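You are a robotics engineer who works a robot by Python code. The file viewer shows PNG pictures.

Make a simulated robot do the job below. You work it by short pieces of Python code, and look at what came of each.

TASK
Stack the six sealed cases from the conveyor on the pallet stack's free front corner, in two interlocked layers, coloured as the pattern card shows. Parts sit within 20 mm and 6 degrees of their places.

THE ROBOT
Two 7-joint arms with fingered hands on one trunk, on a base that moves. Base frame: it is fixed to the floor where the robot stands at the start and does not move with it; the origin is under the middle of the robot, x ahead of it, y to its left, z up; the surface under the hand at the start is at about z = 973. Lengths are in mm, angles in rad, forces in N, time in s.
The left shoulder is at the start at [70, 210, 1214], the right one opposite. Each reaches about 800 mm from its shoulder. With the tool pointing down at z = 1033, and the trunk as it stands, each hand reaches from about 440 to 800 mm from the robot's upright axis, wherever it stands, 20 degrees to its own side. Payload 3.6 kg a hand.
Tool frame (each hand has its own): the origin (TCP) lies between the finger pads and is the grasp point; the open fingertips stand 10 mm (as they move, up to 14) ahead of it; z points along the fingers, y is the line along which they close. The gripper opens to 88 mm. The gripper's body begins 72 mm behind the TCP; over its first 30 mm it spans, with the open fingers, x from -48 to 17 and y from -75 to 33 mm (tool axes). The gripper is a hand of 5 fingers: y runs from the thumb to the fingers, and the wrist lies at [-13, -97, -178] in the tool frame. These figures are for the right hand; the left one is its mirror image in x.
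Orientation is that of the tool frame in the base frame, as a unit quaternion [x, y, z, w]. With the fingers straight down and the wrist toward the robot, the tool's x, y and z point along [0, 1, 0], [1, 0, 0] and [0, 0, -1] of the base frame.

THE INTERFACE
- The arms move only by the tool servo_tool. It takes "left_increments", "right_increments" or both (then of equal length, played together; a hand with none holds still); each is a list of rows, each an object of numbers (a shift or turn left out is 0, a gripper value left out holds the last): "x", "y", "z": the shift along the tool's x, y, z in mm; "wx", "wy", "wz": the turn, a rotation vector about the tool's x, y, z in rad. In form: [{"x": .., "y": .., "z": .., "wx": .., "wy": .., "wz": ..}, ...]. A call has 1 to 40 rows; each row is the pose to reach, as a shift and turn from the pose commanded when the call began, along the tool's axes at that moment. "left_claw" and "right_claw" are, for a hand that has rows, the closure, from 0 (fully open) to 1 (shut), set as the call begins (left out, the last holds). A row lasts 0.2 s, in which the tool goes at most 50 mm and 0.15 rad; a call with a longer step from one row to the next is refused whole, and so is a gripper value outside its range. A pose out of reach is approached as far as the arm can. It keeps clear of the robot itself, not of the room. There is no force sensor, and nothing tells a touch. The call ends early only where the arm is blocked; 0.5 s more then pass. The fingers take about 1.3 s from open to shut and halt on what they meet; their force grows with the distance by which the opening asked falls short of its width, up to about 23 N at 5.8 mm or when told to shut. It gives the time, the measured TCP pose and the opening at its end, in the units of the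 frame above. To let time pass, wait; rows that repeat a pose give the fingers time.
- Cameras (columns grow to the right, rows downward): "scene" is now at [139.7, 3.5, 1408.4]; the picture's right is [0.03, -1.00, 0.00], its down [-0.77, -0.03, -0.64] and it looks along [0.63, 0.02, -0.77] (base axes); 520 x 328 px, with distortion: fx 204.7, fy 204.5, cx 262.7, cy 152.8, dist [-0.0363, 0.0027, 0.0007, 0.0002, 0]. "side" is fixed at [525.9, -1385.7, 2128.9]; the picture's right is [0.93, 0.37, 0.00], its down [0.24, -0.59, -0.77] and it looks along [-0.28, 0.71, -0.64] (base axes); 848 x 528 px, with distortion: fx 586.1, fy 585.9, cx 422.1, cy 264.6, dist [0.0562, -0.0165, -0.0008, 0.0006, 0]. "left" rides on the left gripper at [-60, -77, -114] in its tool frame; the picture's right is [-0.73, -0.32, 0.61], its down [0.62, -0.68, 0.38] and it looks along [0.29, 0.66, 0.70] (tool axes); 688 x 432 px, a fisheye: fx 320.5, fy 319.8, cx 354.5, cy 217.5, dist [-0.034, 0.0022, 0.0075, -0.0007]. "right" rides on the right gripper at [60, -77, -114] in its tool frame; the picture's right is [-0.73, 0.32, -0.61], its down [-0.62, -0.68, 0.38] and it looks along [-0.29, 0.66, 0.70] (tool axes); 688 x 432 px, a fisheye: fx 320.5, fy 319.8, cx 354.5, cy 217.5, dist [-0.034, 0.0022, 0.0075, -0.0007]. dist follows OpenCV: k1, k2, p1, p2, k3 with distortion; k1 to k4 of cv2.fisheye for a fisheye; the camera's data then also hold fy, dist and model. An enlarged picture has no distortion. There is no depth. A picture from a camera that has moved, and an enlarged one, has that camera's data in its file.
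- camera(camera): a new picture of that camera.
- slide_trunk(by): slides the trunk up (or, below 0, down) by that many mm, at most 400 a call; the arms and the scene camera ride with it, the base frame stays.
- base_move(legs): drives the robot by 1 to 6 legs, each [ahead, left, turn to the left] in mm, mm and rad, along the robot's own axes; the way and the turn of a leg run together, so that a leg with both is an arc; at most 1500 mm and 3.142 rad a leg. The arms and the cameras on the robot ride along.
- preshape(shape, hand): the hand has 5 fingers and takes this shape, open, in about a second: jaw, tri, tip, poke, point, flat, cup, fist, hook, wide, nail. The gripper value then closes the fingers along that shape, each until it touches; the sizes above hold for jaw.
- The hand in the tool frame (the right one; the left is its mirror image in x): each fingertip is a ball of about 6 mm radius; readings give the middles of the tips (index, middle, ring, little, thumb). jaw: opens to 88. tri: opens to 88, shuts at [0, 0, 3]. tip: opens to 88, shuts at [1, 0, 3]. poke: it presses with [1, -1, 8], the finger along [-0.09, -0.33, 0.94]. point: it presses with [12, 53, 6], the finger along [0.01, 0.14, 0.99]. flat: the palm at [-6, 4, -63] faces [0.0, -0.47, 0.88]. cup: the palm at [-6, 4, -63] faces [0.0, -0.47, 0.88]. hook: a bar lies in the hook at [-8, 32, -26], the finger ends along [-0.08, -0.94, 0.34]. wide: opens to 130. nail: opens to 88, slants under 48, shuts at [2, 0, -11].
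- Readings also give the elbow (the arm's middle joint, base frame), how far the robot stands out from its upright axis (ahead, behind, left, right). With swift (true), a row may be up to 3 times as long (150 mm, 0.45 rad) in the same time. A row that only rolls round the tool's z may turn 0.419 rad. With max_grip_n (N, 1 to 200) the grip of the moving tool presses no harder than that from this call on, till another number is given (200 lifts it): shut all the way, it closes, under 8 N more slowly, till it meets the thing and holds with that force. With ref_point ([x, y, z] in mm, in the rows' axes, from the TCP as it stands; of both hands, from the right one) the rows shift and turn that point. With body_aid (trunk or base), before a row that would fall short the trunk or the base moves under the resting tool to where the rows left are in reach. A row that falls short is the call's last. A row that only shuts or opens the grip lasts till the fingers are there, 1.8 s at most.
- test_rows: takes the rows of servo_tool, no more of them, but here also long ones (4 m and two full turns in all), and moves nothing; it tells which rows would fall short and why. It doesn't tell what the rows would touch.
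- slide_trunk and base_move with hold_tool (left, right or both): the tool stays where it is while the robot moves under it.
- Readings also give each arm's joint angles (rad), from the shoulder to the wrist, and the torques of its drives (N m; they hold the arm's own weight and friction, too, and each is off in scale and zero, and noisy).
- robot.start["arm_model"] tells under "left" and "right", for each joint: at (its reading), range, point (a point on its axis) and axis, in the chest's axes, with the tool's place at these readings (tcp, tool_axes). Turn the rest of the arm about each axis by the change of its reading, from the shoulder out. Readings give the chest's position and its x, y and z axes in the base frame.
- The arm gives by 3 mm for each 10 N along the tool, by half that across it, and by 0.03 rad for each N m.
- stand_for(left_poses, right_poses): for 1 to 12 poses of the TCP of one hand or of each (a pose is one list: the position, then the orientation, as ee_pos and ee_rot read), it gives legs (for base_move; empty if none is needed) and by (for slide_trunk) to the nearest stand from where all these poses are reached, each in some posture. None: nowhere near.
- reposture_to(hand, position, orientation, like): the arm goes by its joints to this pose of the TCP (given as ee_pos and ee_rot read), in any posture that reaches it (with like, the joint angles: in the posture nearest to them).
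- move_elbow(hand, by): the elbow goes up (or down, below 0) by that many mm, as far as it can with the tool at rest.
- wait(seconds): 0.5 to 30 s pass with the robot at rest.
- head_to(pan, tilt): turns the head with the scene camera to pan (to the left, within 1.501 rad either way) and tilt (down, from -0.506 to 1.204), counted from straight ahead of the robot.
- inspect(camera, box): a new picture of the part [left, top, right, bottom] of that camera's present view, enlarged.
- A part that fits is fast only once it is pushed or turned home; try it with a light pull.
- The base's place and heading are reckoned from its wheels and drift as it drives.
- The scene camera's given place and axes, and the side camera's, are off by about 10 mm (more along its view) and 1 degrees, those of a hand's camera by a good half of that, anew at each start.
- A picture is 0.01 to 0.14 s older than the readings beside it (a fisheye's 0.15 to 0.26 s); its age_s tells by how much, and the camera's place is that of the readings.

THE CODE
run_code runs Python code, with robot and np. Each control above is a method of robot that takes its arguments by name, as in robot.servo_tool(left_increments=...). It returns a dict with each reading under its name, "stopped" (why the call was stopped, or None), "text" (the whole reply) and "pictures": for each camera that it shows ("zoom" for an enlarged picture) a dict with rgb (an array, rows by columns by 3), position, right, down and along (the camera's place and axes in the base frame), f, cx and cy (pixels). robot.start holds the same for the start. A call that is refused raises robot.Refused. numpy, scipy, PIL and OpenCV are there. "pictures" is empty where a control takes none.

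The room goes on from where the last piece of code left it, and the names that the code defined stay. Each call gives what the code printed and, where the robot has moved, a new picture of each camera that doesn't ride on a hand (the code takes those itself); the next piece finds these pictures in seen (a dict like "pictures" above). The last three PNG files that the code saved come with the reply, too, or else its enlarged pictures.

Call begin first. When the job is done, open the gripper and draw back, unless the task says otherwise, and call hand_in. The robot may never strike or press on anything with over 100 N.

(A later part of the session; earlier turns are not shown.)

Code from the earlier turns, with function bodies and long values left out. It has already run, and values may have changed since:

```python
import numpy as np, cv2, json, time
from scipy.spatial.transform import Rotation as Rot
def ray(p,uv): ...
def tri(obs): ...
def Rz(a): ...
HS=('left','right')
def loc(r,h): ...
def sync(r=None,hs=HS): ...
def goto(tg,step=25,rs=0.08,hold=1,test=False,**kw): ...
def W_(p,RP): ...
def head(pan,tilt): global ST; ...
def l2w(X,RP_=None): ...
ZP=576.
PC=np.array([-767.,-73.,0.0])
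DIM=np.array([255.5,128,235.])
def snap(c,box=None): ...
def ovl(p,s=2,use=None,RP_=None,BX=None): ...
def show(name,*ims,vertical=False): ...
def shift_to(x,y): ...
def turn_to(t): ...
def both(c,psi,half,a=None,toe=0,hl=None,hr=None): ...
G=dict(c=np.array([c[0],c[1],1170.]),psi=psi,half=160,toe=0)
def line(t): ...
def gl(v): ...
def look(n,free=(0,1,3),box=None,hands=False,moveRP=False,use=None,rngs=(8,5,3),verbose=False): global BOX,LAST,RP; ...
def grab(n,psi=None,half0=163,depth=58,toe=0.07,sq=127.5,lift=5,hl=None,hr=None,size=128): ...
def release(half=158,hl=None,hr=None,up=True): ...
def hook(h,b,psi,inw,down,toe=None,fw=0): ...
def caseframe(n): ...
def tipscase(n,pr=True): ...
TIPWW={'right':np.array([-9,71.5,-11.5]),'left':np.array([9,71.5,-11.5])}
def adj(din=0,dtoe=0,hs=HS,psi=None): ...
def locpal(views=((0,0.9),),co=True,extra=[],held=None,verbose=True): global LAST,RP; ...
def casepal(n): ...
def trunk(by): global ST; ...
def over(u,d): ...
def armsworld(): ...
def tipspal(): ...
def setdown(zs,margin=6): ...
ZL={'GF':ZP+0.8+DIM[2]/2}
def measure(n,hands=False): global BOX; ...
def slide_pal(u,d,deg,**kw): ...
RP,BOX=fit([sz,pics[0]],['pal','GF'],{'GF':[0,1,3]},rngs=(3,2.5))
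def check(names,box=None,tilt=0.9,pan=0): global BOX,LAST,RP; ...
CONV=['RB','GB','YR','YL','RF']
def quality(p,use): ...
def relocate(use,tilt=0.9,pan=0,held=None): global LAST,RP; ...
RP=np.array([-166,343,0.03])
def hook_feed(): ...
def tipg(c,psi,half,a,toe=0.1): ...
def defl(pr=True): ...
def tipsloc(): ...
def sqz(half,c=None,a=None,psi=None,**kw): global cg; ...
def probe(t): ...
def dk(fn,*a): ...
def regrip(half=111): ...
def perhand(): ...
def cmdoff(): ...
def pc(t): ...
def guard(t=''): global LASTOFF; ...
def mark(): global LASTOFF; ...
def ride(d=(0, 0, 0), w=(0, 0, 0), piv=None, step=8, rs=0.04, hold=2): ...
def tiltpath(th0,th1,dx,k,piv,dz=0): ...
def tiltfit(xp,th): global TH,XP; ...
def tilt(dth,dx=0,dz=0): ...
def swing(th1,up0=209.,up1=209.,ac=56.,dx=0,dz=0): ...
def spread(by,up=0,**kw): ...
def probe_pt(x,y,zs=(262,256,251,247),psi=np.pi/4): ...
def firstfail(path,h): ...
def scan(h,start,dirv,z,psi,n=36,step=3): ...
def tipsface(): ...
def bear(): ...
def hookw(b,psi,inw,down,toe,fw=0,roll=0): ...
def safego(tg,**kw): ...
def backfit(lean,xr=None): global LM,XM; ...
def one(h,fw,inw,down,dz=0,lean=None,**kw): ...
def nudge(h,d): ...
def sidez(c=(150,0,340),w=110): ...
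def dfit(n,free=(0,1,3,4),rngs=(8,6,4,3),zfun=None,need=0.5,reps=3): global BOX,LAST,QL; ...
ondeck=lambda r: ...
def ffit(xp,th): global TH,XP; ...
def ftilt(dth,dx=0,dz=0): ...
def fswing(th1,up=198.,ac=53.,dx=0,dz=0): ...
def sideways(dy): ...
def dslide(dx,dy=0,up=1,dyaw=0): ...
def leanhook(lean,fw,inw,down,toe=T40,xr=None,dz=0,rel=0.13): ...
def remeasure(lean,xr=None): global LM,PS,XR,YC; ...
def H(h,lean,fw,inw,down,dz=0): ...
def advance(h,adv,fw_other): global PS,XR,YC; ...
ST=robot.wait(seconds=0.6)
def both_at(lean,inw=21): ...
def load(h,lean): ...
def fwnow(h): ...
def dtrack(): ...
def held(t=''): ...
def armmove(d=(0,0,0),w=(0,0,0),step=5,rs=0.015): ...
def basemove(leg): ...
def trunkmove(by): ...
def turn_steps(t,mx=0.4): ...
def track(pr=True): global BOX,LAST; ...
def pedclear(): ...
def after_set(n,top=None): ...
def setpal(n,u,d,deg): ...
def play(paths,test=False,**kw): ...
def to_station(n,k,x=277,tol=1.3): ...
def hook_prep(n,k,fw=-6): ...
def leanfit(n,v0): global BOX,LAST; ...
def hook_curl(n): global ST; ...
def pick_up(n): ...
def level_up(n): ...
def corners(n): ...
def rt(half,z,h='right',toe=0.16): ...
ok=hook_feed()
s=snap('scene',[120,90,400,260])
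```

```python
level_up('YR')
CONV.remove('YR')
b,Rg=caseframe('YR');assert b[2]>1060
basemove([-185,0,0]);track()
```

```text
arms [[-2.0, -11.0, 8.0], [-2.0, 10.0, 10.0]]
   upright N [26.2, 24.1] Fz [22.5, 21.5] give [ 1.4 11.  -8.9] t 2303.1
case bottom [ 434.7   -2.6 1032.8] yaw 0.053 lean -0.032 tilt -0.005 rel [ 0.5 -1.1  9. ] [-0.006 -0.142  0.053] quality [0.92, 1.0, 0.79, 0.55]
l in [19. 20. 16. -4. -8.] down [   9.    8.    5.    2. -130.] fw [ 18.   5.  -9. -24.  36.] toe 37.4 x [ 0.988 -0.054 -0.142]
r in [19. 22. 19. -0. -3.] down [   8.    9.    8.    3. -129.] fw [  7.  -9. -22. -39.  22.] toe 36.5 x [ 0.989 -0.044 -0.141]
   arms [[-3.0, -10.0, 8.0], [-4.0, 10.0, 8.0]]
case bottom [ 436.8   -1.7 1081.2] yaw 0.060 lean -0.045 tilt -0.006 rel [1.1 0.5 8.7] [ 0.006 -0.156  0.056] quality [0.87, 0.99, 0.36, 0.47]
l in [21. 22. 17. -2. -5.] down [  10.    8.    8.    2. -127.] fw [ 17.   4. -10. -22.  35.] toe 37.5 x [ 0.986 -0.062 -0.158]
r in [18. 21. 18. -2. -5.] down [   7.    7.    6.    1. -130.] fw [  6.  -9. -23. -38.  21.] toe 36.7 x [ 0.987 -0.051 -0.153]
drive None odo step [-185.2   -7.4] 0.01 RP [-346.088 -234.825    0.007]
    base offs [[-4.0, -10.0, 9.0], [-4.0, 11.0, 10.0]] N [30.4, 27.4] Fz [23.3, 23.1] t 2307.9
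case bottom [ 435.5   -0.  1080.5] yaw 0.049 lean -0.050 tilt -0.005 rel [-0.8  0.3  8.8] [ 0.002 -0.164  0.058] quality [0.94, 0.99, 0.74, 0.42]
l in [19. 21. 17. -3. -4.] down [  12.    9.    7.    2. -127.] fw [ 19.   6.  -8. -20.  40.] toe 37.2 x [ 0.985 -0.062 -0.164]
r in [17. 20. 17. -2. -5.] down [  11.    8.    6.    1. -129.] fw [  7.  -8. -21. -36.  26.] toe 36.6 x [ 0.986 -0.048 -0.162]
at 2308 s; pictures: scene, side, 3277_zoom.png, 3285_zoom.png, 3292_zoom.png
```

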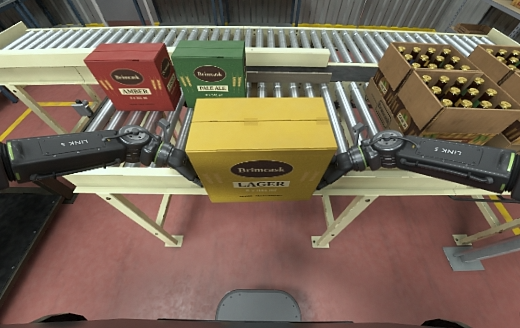

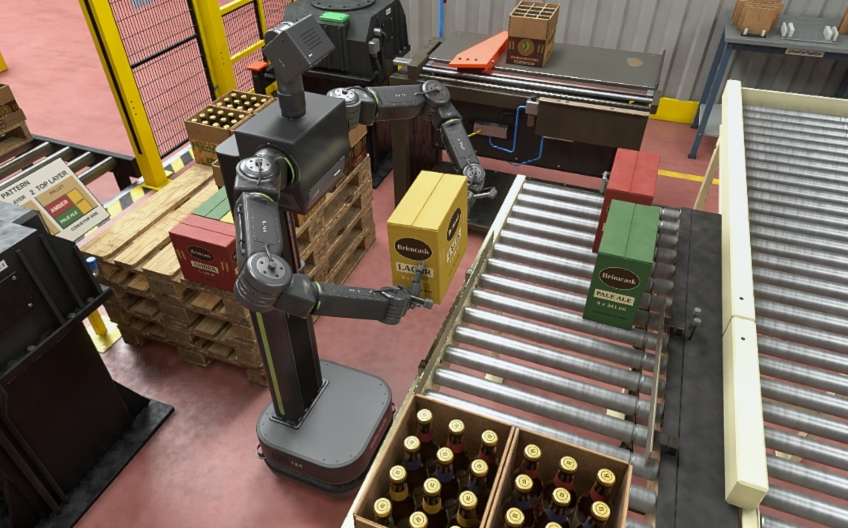

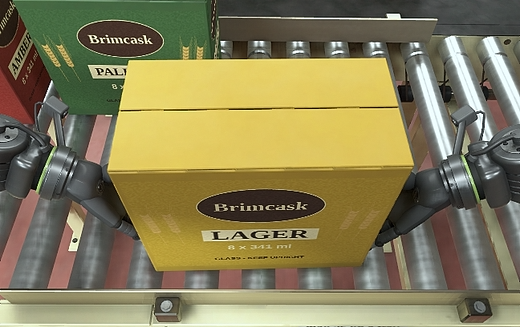

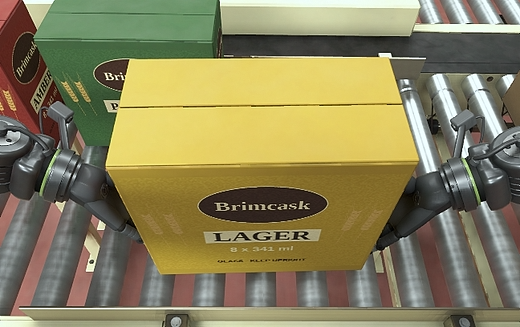

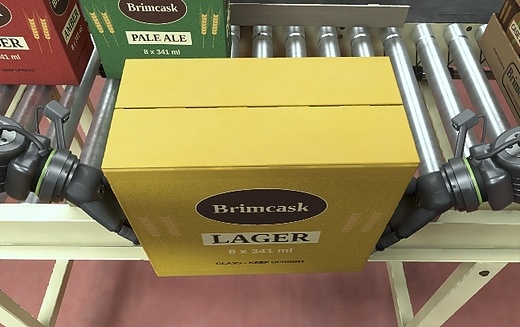

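```python
turn_steps((1.2,));track()
turn_steps((1.29,));track()
relocate(['pal','GF','YL','RF'],pan=0.7,held='YR');guard('head');head(0,0.9);guard('head');held()
print(casepal('YR'))
```

```text
drive None odo step [ 1.1 -0.2] 0.415 RP [-344.994 -234.977    0.422]
    base offs [[-3.0, -11.0, 8.0], [-2.0, 10.0, 10.0]] N [30.9, 27.7] Fz [22.8, 22.1] t 2314.6
drive None odo step [-1.8  0.8] 0.412 RP [-346.958 -235.033    0.834]
    base offs [[-3.0, -10.0, 8.0], [-2.0, 12.0, 9.0]] N [30.3, 27.4] Fz [21.8, 22.6] t 2320.4
drive None odo step [2.1 1.4] 0.411 RP [-346.585 -232.553    1.245]
    base offs [[-2.0, -11.0, 9.0], [-2.0, 10.0, 10.0]] N [30.4, 27.6] Fz [22.2, 21.8] t 2326.6
case bottom [ 435.7   -4.7 1079.6] yaw 0.047 lean -0.039 tilt -0.003 rel [ 1.3 -2.1  7.9] [-0.001 -0.149  0.06 ] quality [0.99, 0.87, 0.69, 0.42]
l in [17. 19. 15. -4. -5.] down [   9.    7.    6.   -1. -129.] fw [ 18.   5.  -9. -23.  35.] toe 37.0 x [ 0.986 -0.066 -0.151]
r in [20. 23. 20.  1. -2.] down [   9.    7.    7.    2. -131.] fw [  5. -10. -24. -38.  20.] toe 36.6 x [ 0.988 -0.051 -0.146]
drive None odo step [ 1.9 -0.3] 0.329 RP [-345.667 -230.816    1.574]
    base offs [[-1.0, -11.0, 9.0], [-2.0, 11.0, 10.0]] N [31.0, 28.1] Fz [22.5, 22.3] t 2332.1
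drive None odo step [-3.8 -0.8] 0.321 RP [-344.806 -234.611    1.895]
    base offs [[-2.0, -10.0, 9.0], [-2.0, 12.0, 9.0]] N [30.5, 27.7] Fz [22.7, 23.2] t 2337.1
drive None odo step [5.3 4.7] 0.328 RP [-350.975 -231.12     2.223]
    base offs [[-2.0, -11.0, 8.0], [-2.0, 10.0, 10.0]] N [31.0, 28.0] Fz [23.1, 21.9] t 2342.1
drive None odo step [-1.2 -3.2] 0.33 RP [-347.667 -230.145    2.553]
    base offs [[-3.0, -10.0, 9.0], [-1.0, 12.0, 9.0]] N [31.0, 28.6] Fz [22.5, 22.9] t 2347.3
case bottom [ 432.8   -1.2 1079. ] yaw 0.041 lean -0.043 tilt 0.005 rel [ 0.2 -1.4  7. ] [-0.005 -0.152  0.056] quality [0.93, 0.9, 0.22, 0.41]
l in [17. 19. 14. -4. -5.] down [   8.    6.    5.   -2. -130.] fw [ 19.   6.  -9. -22.  37.] toe 36.7 x [ 0.986 -0.055 -0.155]
r in [19. 21. 18. -0. -4.] down [   8.    7.    6.    1. -130.] fw [  7.  -8. -22. -37.  21.] toe 37.0 x [ 0.988 -0.042 -0.148]
located [-347.051 -225.756    2.479] was [-347.667 -230.145    2.553] quality 0.83
    head offs [[-1.0, -12.0, 9.0], [-1.0, 11.0, 9.0]] N [31.1, 28.1] Fz [22.3, 22.0] t 2348.8
    head offs [[-1.0, -12.0, 9.0], [-1.0, 12.0, 9.0]] N [31.7, 28.9] Fz [22.4, 22.2] t 2350.3
[ 121.3  -76.4 1079.   -36.2   -2.4    0.4]
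at 2350 s; pictures: scene, side, 3306_zoom.png, 3322_zoom.png
```

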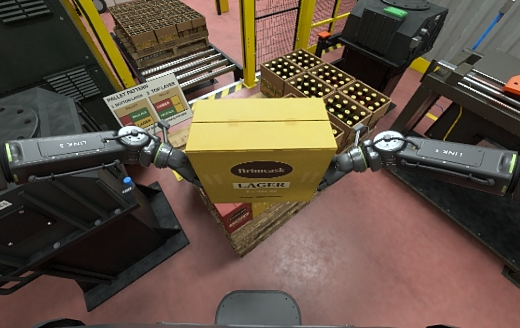

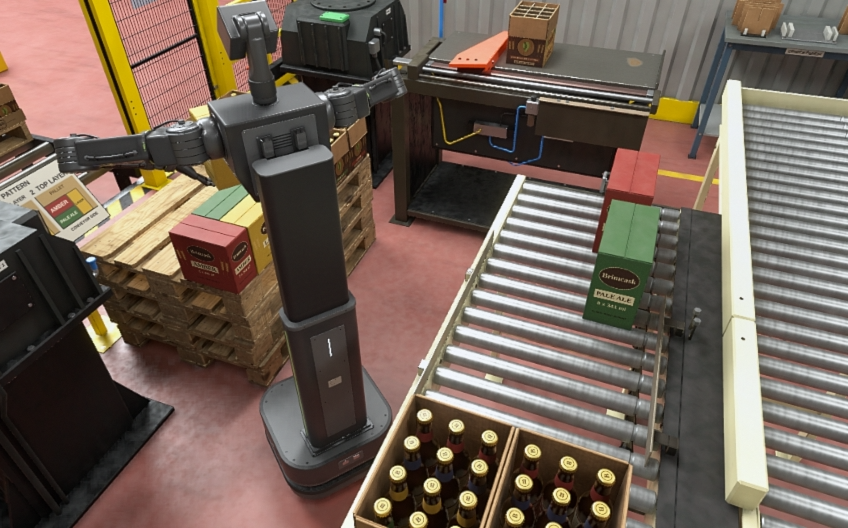

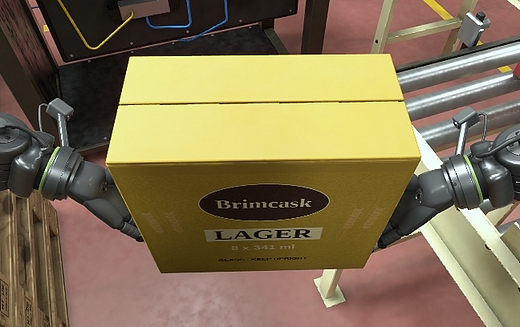

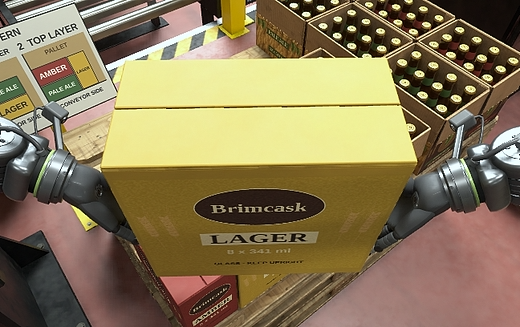

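```python
d=over(50,50);print(d,l2w(d))
basemove([d[0],d[1],0]);print('corner distance',np.hypot(RP[0]-PC[0],RP[1]-PC[1]))
armmove(w=[0,0,np.radians(-45-casepal('YR')[3])]);track()
pedclear();armsworld()
trunkmove(-170);track()
locpal(views=((0.6,.8),(-.4,.8),(0,.9)),held='YR',extra=['GF','YL','RF']);guard('head');held()
print(casepal('YR'),RP,[round(quality(p,['pal']),2) for p in LAST]);pedclear();tipspal()
show('a.png',ovl(LAST[-1],2,use=['pal','GF','YL','RF','YR']))
```

```text
[ 54.352 134.573   0.   ] [-472.691 -298.411    0.   ]
drive None odo step [ 52.6 137.4] -0.007 RP [-473.062 -301.711    2.472]
    base offs [[-4.0, -12.0, 9.0], [-3.0, 11.0, 8.0]] N [30.2, 28.3] Fz [23.2, 22.7] t 2356.3
corner distance 364.3216772145481
   arms [[-4.0, -11.0, 9.0], [-1.0, 12.0, 9.0]]
case bottom [ 434.    -4.3 1079.1] yaw -0.101 lean -0.041 tilt 0.010 rel [-1. -1.  7.] [-0.005 -0.15   0.056] quality [0.93, 0.97, 0.7, 0.33]
l in [17. 18. 14. -4. -5.] down [   8.    6.    5.   -2. -130.] fw [ 20.   7.  -7. -19.  38.] toe 36.5 x [ 0.986 -0.057 -0.155]
r in [19. 20. 16. -2. -5.] down [   9.    7.    6.    2. -130.] fw [  8.  -7. -20. -35.  22.] toe 36.7 x [ 0.988 -0.045 -0.145]
left arm axis to pedestal (plan) 53 mm
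left elbow [-959. -471. 1351.] wrist [-1038.  -226.  1212.]
right elbow [-347.  213. 1359.] wrist [-600.  180. 1216.]
trunk None -170 1230.5
    trunk offs [[-4.0, -13.0, 7.0], [-0.0, 11.0, 9.0]] N [30.5, 30.6] Fz [21.8, 18.8] t 2362.2
case bottom [433.6  -4.2 910.4] yaw -0.108 lean -0.042 tilt 0.012 rel [-0.6 -2.5  7.1] [-0.012 -0.15   0.046] quality [0.96, 0.92, 0.66, 0.51]
l in [16. 17. 13. -6. -7.] down [   8.    5.    4.   -3. -131.] fw [ 19.   5.  -9. -20.  36.] toe 36.4 x [ 0.987 -0.051 -0.154]
r in [20. 22. 19. -0. -3.] down [  10.    8.    7.    2. -130.] fw [  9.  -7. -20. -35.  23.] toe 36.9 x [ 0.988 -0.038 -0.147]
fit n=308 med=0.26 inl=0.79 RP [-475.114 -304.015    2.47 ] {}
    head offs [[-3.0, -13.0, 8.0], [-0.0, 11.0, 9.0]] N [30.6, 29.3] Fz [23.2, 19.6] t 2366.5
[ 50.3  48.7 910.4 -45.3  -2.5   0.4] [-475.114 -304.015    2.47 ] [0.85, 0.74, 0.74]
left arm axis to pedestal (plan) 50 mm
left [[-16.0, 141.0], [-24.0, 131.0], [-37.0, 124.0], [-58.0, 129.0]]
right [[133.0, -22.0], [120.0, -31.0], [113.0, -41.0], [115.0, -66.0]]
at 2367 s; pictures: scene, side, a.png
```

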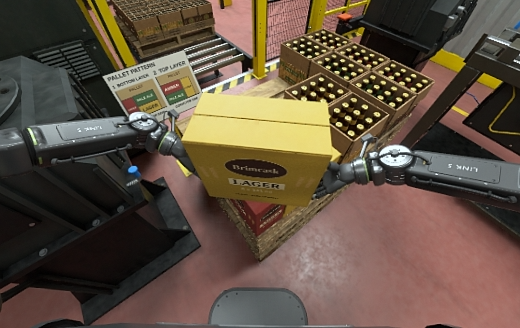

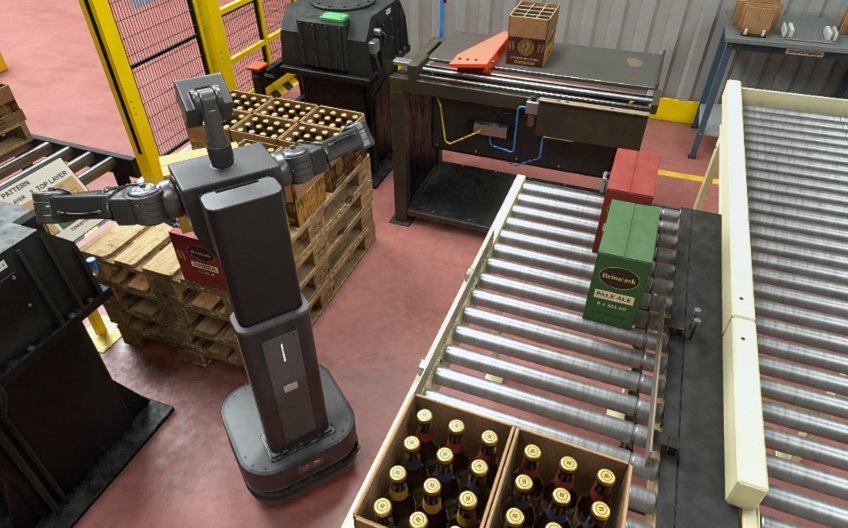

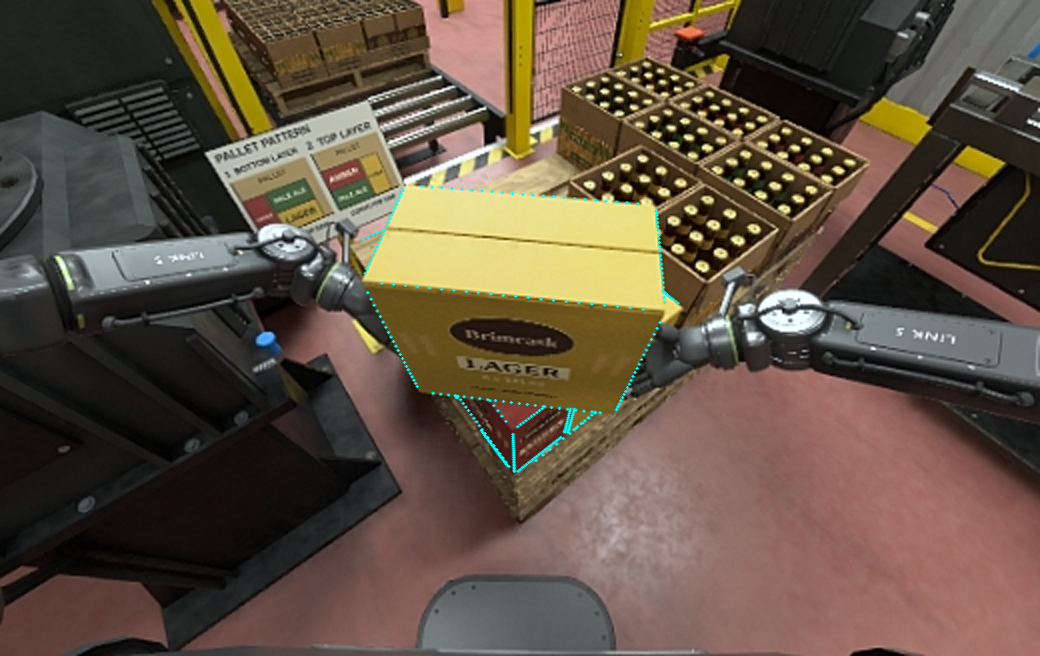

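```python
s=snap('scene',[0,50,220,250]);sd=snap('side',[0,190,130,330])
S=W_(s,RP)
show('a.png',cv2.resize(s['rgb'],None,fx=2,fy=2,interpolation=cv2.INTER_CUBIC));show('b.png',sd['rgb']);print(s['rgb'].shape,sd['rgb'].shape)
```

```text
(327, 520, 3) (527, 848, 3)
at 2367 s; pictures: a.png, b.png
```

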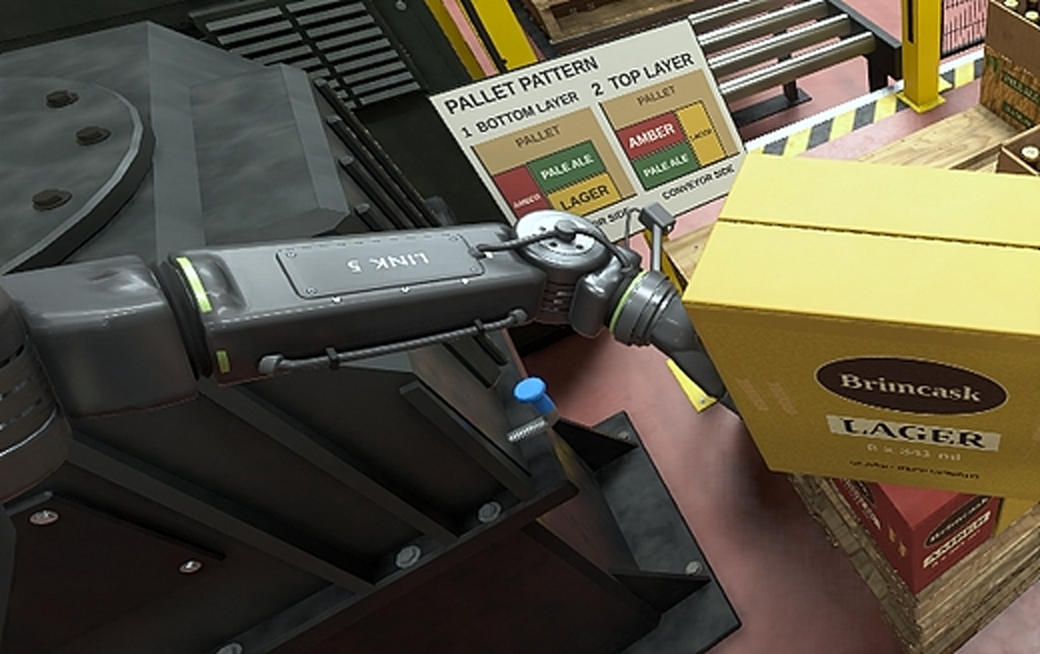

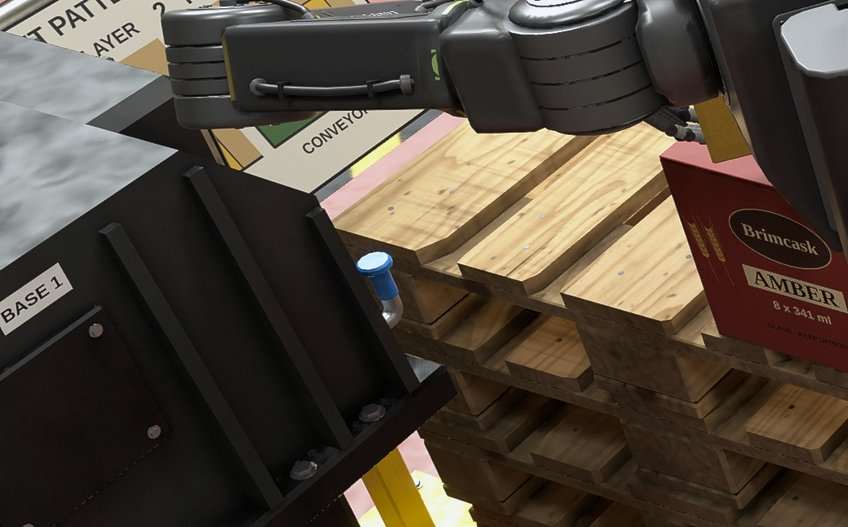

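```python
for nm,a,b in (('rib1 top',(402,390),(309,214)),('rib1 bottom',(520,499),(410,393)),('plate',(578,492),(446,368)),('body corner',(408,352),(314,194)),('bolt',(489,511),(372,412)),('rib2 bottom',(455,540),(343,448)),('rib3 bottom',(370,590),(274,509))):
    print(nm,tri([(S,np.array(a)/2),(sd,b)]))
# rib 2's top and the top face's corner, taken on the plane of the ribs' fronts / the body's front
def onx(p,uv,x): d=ray(p,uv)[0];o=np.array(p['position']);return (o+d*(x-o[0])/d[0]).round()
for uv in ((186,174),(180,151),(102,230)): print(uv,onx(sd,uv,-1085),onx(sd,uv,-1110))
```

```text
rib1 top (array([-1097.961,  -386.28 ,   937.984]), [0.0, 0.0])
rib1 bottom (array([-1076.431,  -388.377,   738.975]), [3.5, 3.5])
plate (array([-1066.978,  -342.442,   728.191]), [8.3, 8.3])
body corner (array([-1115.972,  -366.974,   947.862]), [7.8, 7.8])
bolt (array([-1086.459,  -420.757,   738.091]), [0.8, 0.8])
rib2 bottom (array([-1081.765,  -461.629,   730.159]), [0.3, 0.3])
rib3 bottom (array([-1078.367,  -542.79 ,   730.393]), [0.0, 0.0])
(186, 174) [-1085.  -473.  1046.] [-1110.  -459.  1029.]
(180, 151) [-1085.  -469.  1066.] [-1110.  -455.  1049.]
(102, 230) [-1085.  -552.  1046.] [-1110.  -539.  1029.]
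at 2367 s; pictures: none, as the robot has not moved
```

```python
ZT=ZP+0.8+DIM[2]
trunkmove(-65);track()
b,Rg=caseframe('YR')
armmove(over(50,50),w=Rz(G['psi'])@[Rg[1,2]*0.7,-Rg[0,2]*0.9,0]);track();print(casepal('YR'));tipspal()
setdown(ZT)
print(casepal('YR'));pc('down')
look('YR',free=range(6),rngs=(8,6,4,3),hands=True);print(casepal('YR'));tipscase('YR')
show('a.png',ovl(LAST[1],2,use=['YR','RF','YL']));show('b.png',np.hstack([ovl(LAST[2],1,use=['YR','RF']),ovl(LAST[3],1,use=['YR','RF','YL'])]))
```

```text
trunk None -65 1168.8
    trunk offs [[-3.0, -13.0, 6.0], [-0.0, 12.0, 7.0]] N [30.8, 31.5] Fz [21.4, 18.2] t 2368.0
case bottom [433.3  -4.1 844.5] yaw -0.105 lean -0.037 tilt 0.014 rel [ 0.1 -1.9  5.5] [-0.012 -0.148  0.046] quality [0.92, 0.84, 0.22, 0.62]
l in [16. 17. 12. -5. -7.] down [   4.    3.    2.   -5. -133.] fw [ 18.   5.  -9. -21.  36.] toe 36.3 x [ 0.987 -0.055 -0.152]
r in [18. 21. 19. -1. -5.] down [   8.    6.    4.    1. -132.] fw [  8.  -7. -19. -35.  23.] toe 37.0 x [ 0.989 -0.039 -0.144]
   arms [[-5.0, -12.0, 10.0], [0.0, 12.0, 10.0]]
case bottom [434.4  -4.8 843.4] yaw -0.114 lean 0.006 tilt 0.001 rel [-1.2 -3.1  7.2] [-0.012 -0.141  0.044] quality [0.95, 0.94, 0.21, 0.85]
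l in [14. 16. 12. -6. -6.] down [  10.    5.    5.   -3. -131.] fw [ 19.   6.  -8. -20.  37.] toe 36.1 x [ 0.989 -0.041 -0.144]
r in [21. 22. 18.  0. -4.] down [  10.    8.    8.    3. -130.] fw [  9.  -6. -18. -34.  22.] toe 37.2 x [ 0.99  -0.034 -0.137]
[ 51.3  48.9 843.4 -45.7   0.3   0.1]
left [[-14.0, 143.0], [-22.0, 132.0], [-36.0, 126.0], [-56.0, 130.0]]
right [[132.0, -21.0], [121.0, -30.0], [114.0, -42.0], [116.0, -65.0]]
   near N [29.8, 27.4] Fz [23.2, 21.6] give [-0.3 11.4 -9.3] t 2371.3
   lower N [29.3, 26.2] Fz [20.8, 24.7] give [ 0.3 11.9 -8.9] t 2372.3
   lower N [30.4, 27.7] Fz [23.7, 22.2] give [ 1.3 11.7 -8.4] t 2373.3
   lower N [30.5, 29.7] Fz [14.2, 12.7] give [ 1.3 11.3 -6.4] t 2374.3
   lower N [31.6, 30.9] Fz [6.5, 3.2] give [ 1.5 12.6 -3.8] t 2375.3
   lower N [33.1, 30.5] Fz [-1.2, -2.2] give [ 1.5 11.5 -1.9] t 2376.3
[ 50.1  49.2 808.9 -45.5   0.4   0.2]
    down l real [ -3.2 -12.3   2.2] mine [ -3.6 -12.1   1.8] | r real [ 0.  10.8  2.3] mine [-0.3 10.5  2.3] N [33.1, 30.5] t 2376.3
[ 50.8  49.5 810.1 -45.2  -0.   -0.1]
l in [16. 16. 12. -5. -6.] down [   8.    7.    6.   -2. -131.] fw [ 20.   5. -10. -21.  36.] toe 35.6 x [ 0.987 -0.054 -0.15 ]
r in [21. 23. 21.  1. -3.] down [  10.    9.    6.    3. -129.] fw [  8.  -7. -19. -35.  22.] toe 37.1 x [ 0.988 -0.041 -0.146]
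at 2376 s; pictures: scene, side, a.png, b.png
```

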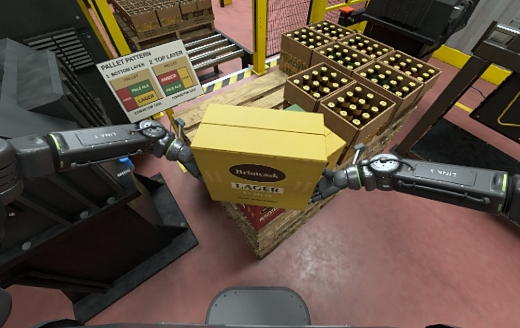

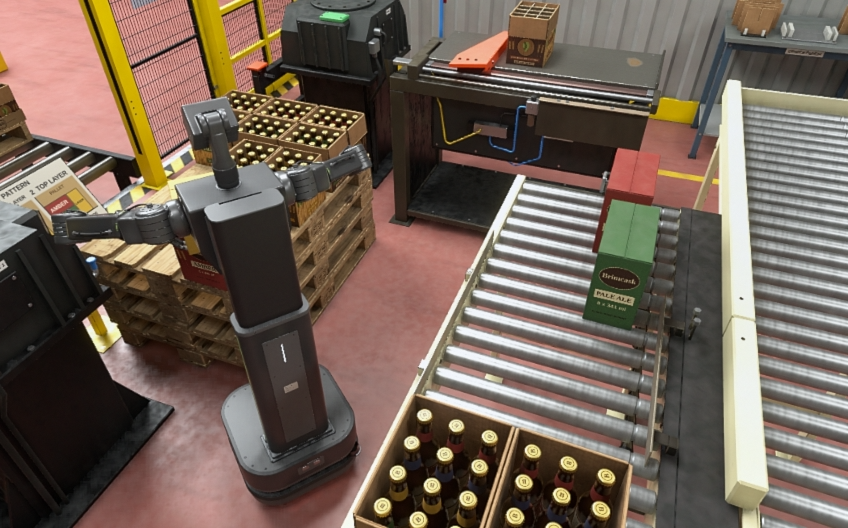

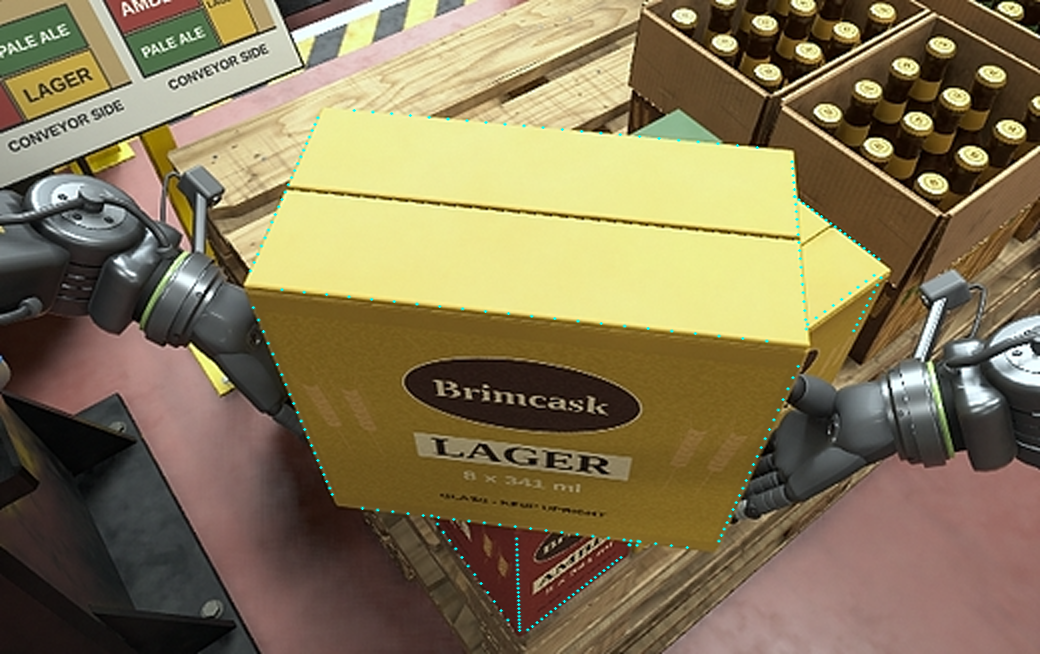

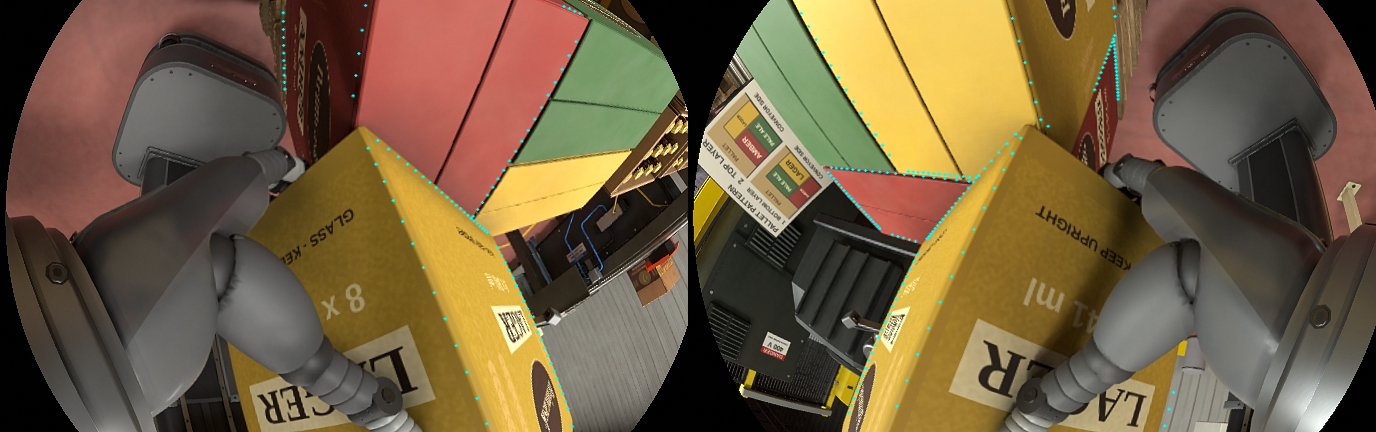

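```python
a=adj(-13,1.5);goto({h:(p-[0,0,2],R) for h,(p,R) in a.items()},step=4,hold=1);line('loose')
a=adj(-27,0);a['right']=adj(-33,0)['right'];goto(a,step=6,hold=2);sync();line('out');tipscase('YR');pedclear();armsworld()
ZL['YR']=ZT+DIM[2]/2
after_set('YR')
check(['YR'])
```

```text
loose N [6.0, 6.4] Fz [1.4, 7.5] give [ 0.4  2.3 -1.8] t 2377.9
   out N [-1.2, 0.2] Fz [0.4, 0.2] give [0. 0. 0.] t 2380.1
l in [-13. -12. -17. -37. -37.] down [   9.    7.    6.    2. -129.] fw [ 19.   5. -10. -22.  36.] toe 37.0 x [ 0.987 -0.051 -0.152]
r in [-15. -12. -16. -33. -40.] down [  11.    9.    8.    2. -128.] fw [  5. -10. -24. -38.  20.] toe 38.2 x [ 0.988 -0.039 -0.153]
left arm axis to pedestal (plan) 33 mm
left elbow [-953. -467. 1096.] wrist [-1065.  -245.   942.]
right elbow [-334.  201. 1103.] wrist [-576.  206.  939.]
trunk None 200 1365.7
YR [ 49.8  50.4 -44.7]
at 2390 s; pictures: scene, side, a.png
```

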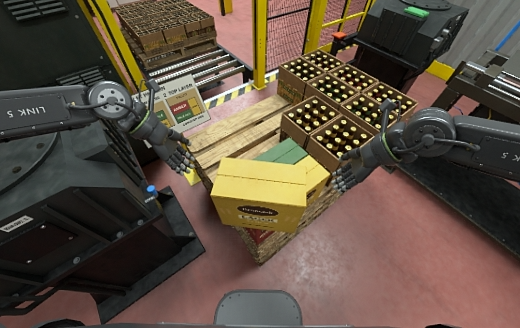

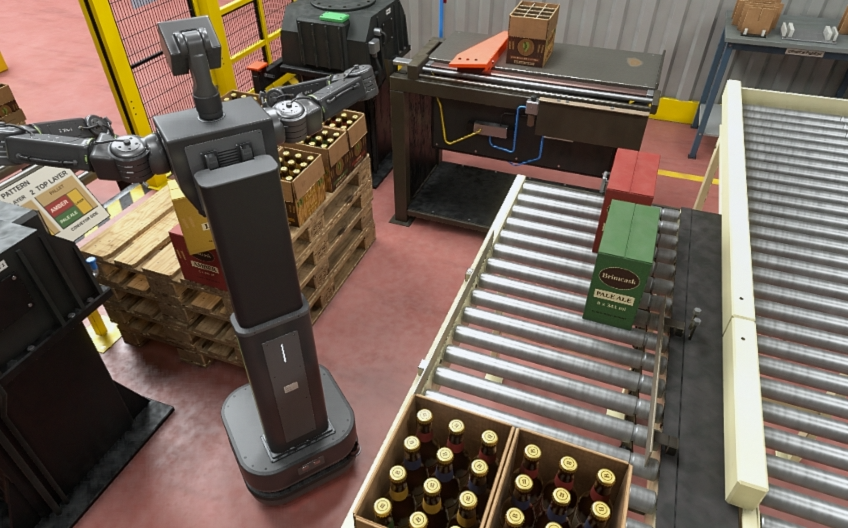

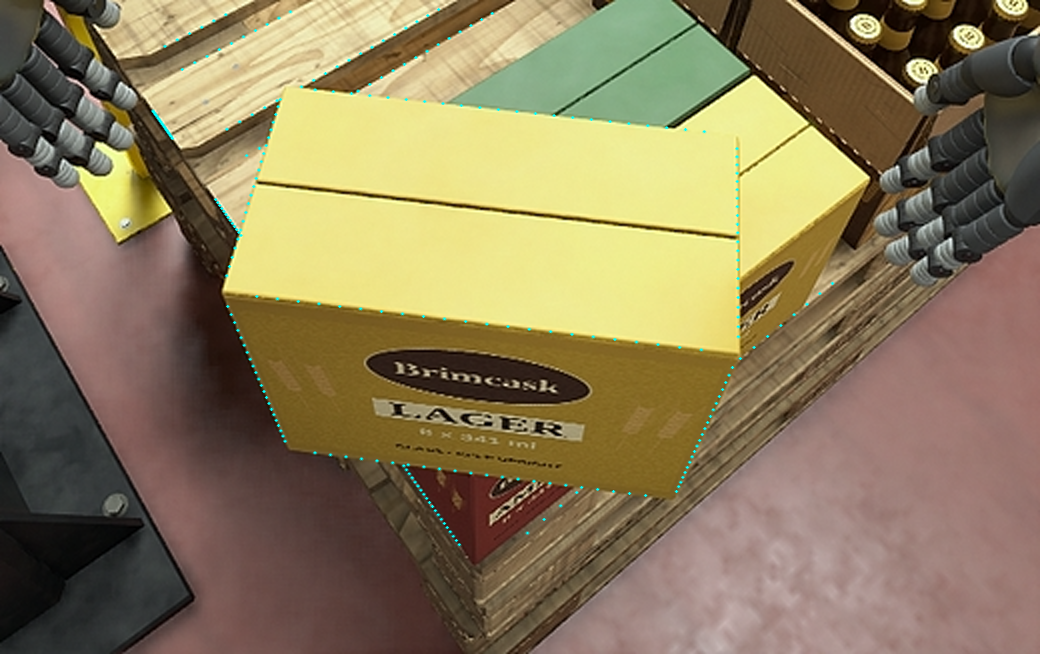

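```python
trunk(-50);sync()
ok=grab('YR',sq=125,lift=7,depth=58);print(ok);pedclear();armsworld();measure('YR')
if ok: ok=slide_pal(75,80,-55,step=7);pc('s1')
if ok: ok=slide_pal(110,110,-68,step=7);pc('s2')
show('a.png',ovl(LAST[1],2,use=['YR','RF','YL','GF']))
```

```text
trunk None -50 1324.6
   grab N [31.6, 25.2] Fz [18.0, 13.2] give [ 2.  10.2 -5.1] t 2400.6
True
left arm axis to pedestal (plan) 99 mm
left elbow [-966. -425. 1302.] wrist [-931. -190. 1131.]
right elbow [-441.  216. 1282.] wrist [-659.   92. 1130.]
   -> YR [ 50.2  50.3 -44.7] lean if free 0.2 deg
   moved N [27.1, 26.3] Fz [14.2, 6.6] give [ 0.1 11.7 -3.3] t 2402.8
   -> YR [ 71.9  77.1 -54.7] lean if free 0.2 deg
    s1 l real [ -1.6 -14.6   1. ] mine [ -1.7 -13.3   1.7] | r real [ 3.6 12.3  1.1] mine [ 4.3 13.2  1. ] N [27.1, 26.3] t 2402.8
   moved N [24.9, 26.0] Fz [13.5, 3.4] give [-2.6 12.  -2.7] t 2405.5
   -> YR [107.2 108.1 -68.1] lean if free 0.2 deg
    s2 l real [ -2.  -15.6  -0.2] mine [ -3.2 -14.1   0.5] | r real [10.2 10.5 -0.5] mine [11.2 11.  -0.3] N [24.9, 26.0] t 2405.5
at 2405 s; pictures: scene, side, a.png
```

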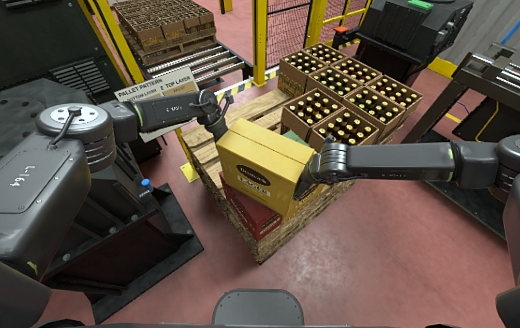

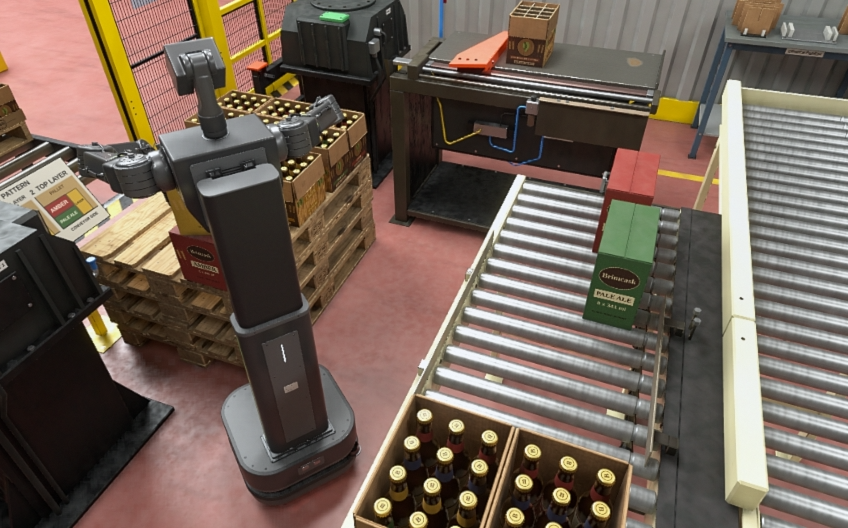

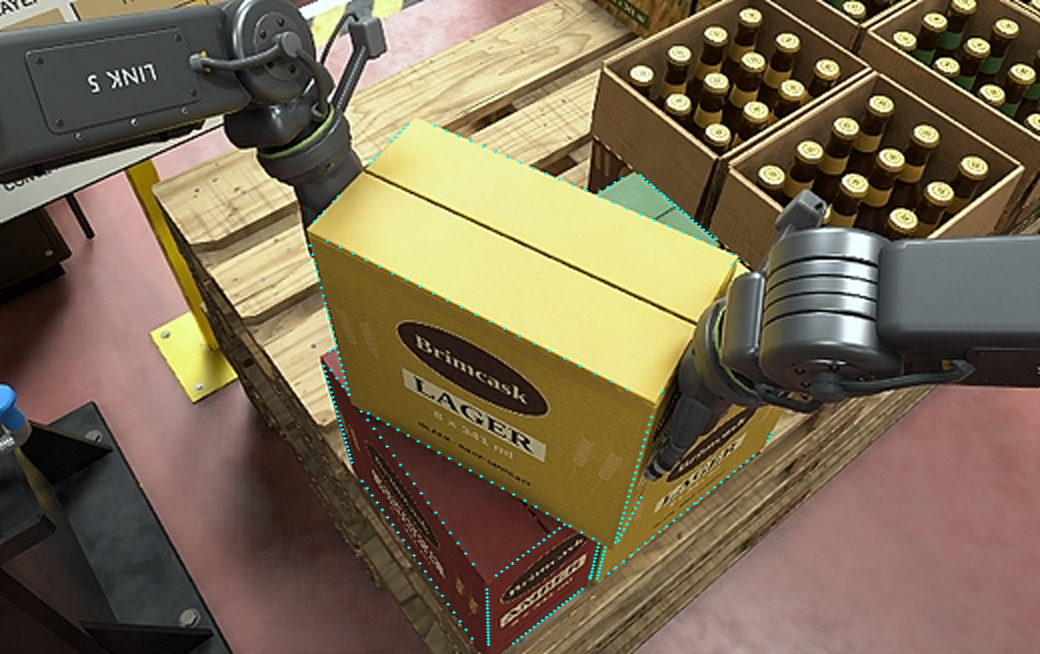

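```python
ok=slide_pal(150,118,-75,step=7);pc('s3')
release(half=150,up=False);sync()
top=BOX['YR'][2]+DIM[2]/2
trunk(min(70,ST['trunk travel left (down, up)'][1]-5));sync()
safego(both([G['c'][0],G['c'][1],top+140],G['psi'],160,toe=.07),step=20,rs=0.08);sync()
def lowtip(): return [ (np.array(ST[h+'_fingertips'])@loc(ST,h)[1].T+loc(ST,h)[0])[:,2].min().round() for h in HS]
safego(both([430,0,1215],0,190,a=1.4,toe=.05),step=25,rs=0.08);sync();print(lowtip());assert min(lowtip())>top+50
shift_to(-390,-290);shift_to(-400,150);turn_to(np.pi+0.011);sync()
relocate(['pal','YL','RF','YR']);shift_to(-445,160);sync()
relocate(['pal','YL','RF','YR'])
check(['YR','RF','YL'])
```

```text
NOT IN REACH left hand would fall short: row 6, 7, 8, 9 (row 6: joint 6 at its end (1 is at the shoulder); short by 8.0 mm and 0.017 rad; the last pose is in reach with the trunk moved by -50.0 mm; with body_aid the robot looks for a place from which the rows are in reach)
left fingertips at the last pose, as now bent (base frame): [[-1088.0, -133.0, 906.0], [-1077.0, -149.0, 896.0], [-1068.0, -165.0, 903.0], 
   -> YR [107.2 108.  -68. ] lean if free 0.1 deg
    s3 l real [ -2.  -15.6  -0.2] mine [ -3.2 -14.1   0.5] | r real [10.2 10.5 -0.5] mine [11.2 11.  -0.3] N [24.9, 26.0] t 2405.5
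trunk None 70 1393.9
[np.float64(1119.0), np.float64(1118.0)]
drive None odo step [-59.7 -64. ] 0.006 RP [-387.513 -287.658    2.486]
drive None odo step [ 275. -339.] 0.011 RP [-398.636  148.69     2.497]
drive None odo step [4.7 1.4] 0.67 RP [-403.236  150.403   -3.116]
located [-400.914  155.542   -3.13 ] was [-403.236  150.403   -3.116] quality 0.96
drive None odo step [39.5  0. ] -0.005 RP [-440.439  155.037   -3.135]
located [-440.612  154.528   -3.136] was [-440.439  155.037   -3.135] quality 0.95
YR [109.3 107.1 -68.1]
RF [ 68.3 132.1 -89.7]
YL [263.4  64.7   0.1]
at 2428 s; pictures: scene, side, a.png
```

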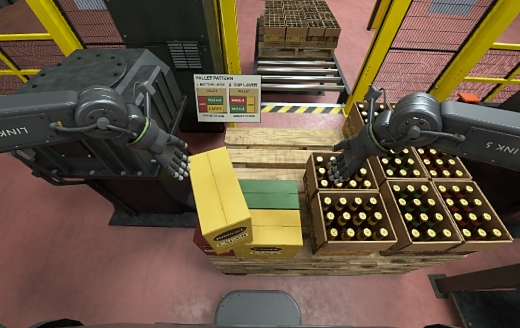

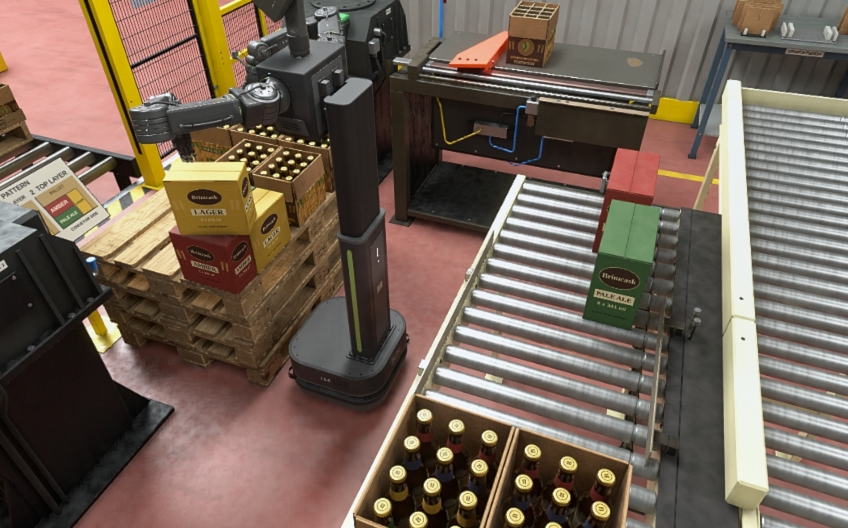

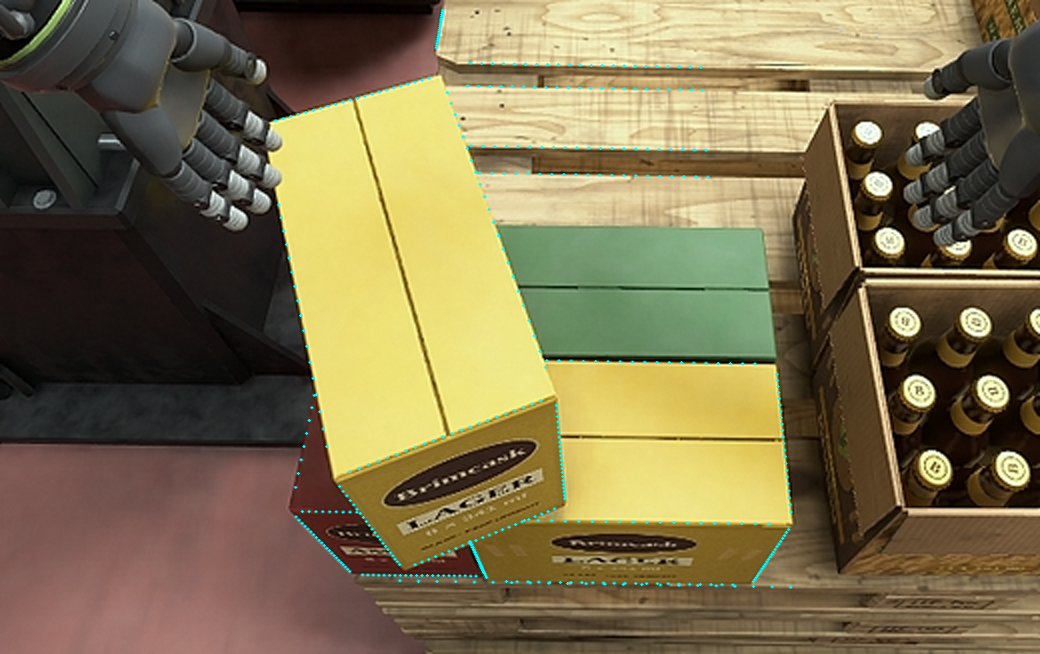

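```python
p,R=hook('right',[0,0,0],0,20,8,toe=np.radians(37))
tip=np.array([-7,-(127.4-21),-7.]);Rr=Rot.from_rotvec([0,0.15,0]).as_matrix();R2=Rr@R;p2=tip-R2@TIPWW['right']
for nm,x in (('cam',[60,-77,-114]),('wrist',[-13,-97,-178]),('thumb',[0,-71,-10]),('palm',[-6,4,-63])):
    X=p2+R2@np.array(x,float);print(nm,X.round())
    for th,cu,cd in ((31,44,34),(33,42,36),(42,48,46)):
        t=np.radians(th);a=-X[1];f=X[0];print('    ',th,(np.array([cu,cd])+a*np.array([np.cos(t),-np.sin(t)])+f*np.array([np.sin(t),np.cos(t)])).round())
print(TIPWW)
```

```text
cam [  81. -231.  112.]
     31 [284. -16.]
     33 [280. -22.]
     42 [274. -49.]
wrist [  10. -297.  132.]
     31 [ 304. -111.]
     33 [ 297. -118.]
     42 [ 276. -145.]
thumb [  23. -127.  131.]
     31 [165. -12.]
     33 [161. -14.]
     42 [158. -22.]
palm [   5. -168.   50.]
     31 [190. -48.]
     33 [185. -51.]
     42 [176. -63.]
{'right': array([ -9. ,  71.5, -11.5]), 'left': array([  9. ,  71.5, -11.5])}
at 2428 s; pictures: none, as the robot has not moved
```

```python
A_=1.4
trunk(-70);sync()
c,_=gl(BOX['YR']);ps=(BOX['YR'][3]-RP[2]+np.pi/2)%np.pi-np.pi/2;print(c,ps)
for z in (top+125,top-58): tr=goto(both([c[0],c[1],z],ps,99,toe=.07),test=True,step=30)['text'];print(tr[:150]);assert tr.startswith('every')
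ok=grab('YR',psi=ps,sq=125,lift=7,depth=58,size=64);pc('grab');measure('YR');pedclear()
if ok: ok=slide_pal(170,125,-76,step=7);pc('s1')
show('a.png',ovl(LAST[1],2,use=['YR','RF','YL','GF']))
```

```text
trunk None -70 1327.0
[430.951 125.725 927.307] 0.38190427149452466
every row is in reach
left fingertips at the last pose, as now bent (base frame): [[-907.0, -218.0, 1081.0], [-897.0, -205.0, 1069.0], [-879.0, -194.0
every row is in reach
left fingertips at the last pose, as now bent (base frame): [[-908.0, -215.0, 898.0], [-898.0, -202.0, 886.0], [-880.0, -191.0, 
   grab N [31.3, 24.1] Fz [17.4, 11.7] give [ 1.2 11.2 -7.6] t 2440.8
    grab l real [  4.5 -14.1   4.6] mine [  5.5 -10.3   9.3] | r real [-5.  11.1  3.3] mine [-5.2 12.   3.8] N [31.3, 24.1] t 2440.8
   -> YR [109.  107.1 -68.1] lean if free 0.0 deg
left arm axis to pedestal (plan) 354 mm
   moved N [37.7, 20.7] Fz [14.6, 4.0] give [ 1.6 12.2 -6.2] t 2443.8
   -> YR [167.9 125.7 -75.3] lean if free 0.0 deg
    s1 l real [  3.9 -18.1   4.1] mine [  4.5 -14.2   7.8] | r real [-5.9 11.5  0.4] mine [-5.7 12.6  0.6] N [37.7, 20.7] t 2443.8
at 2444 s; pictures: scene, side, a.png
```

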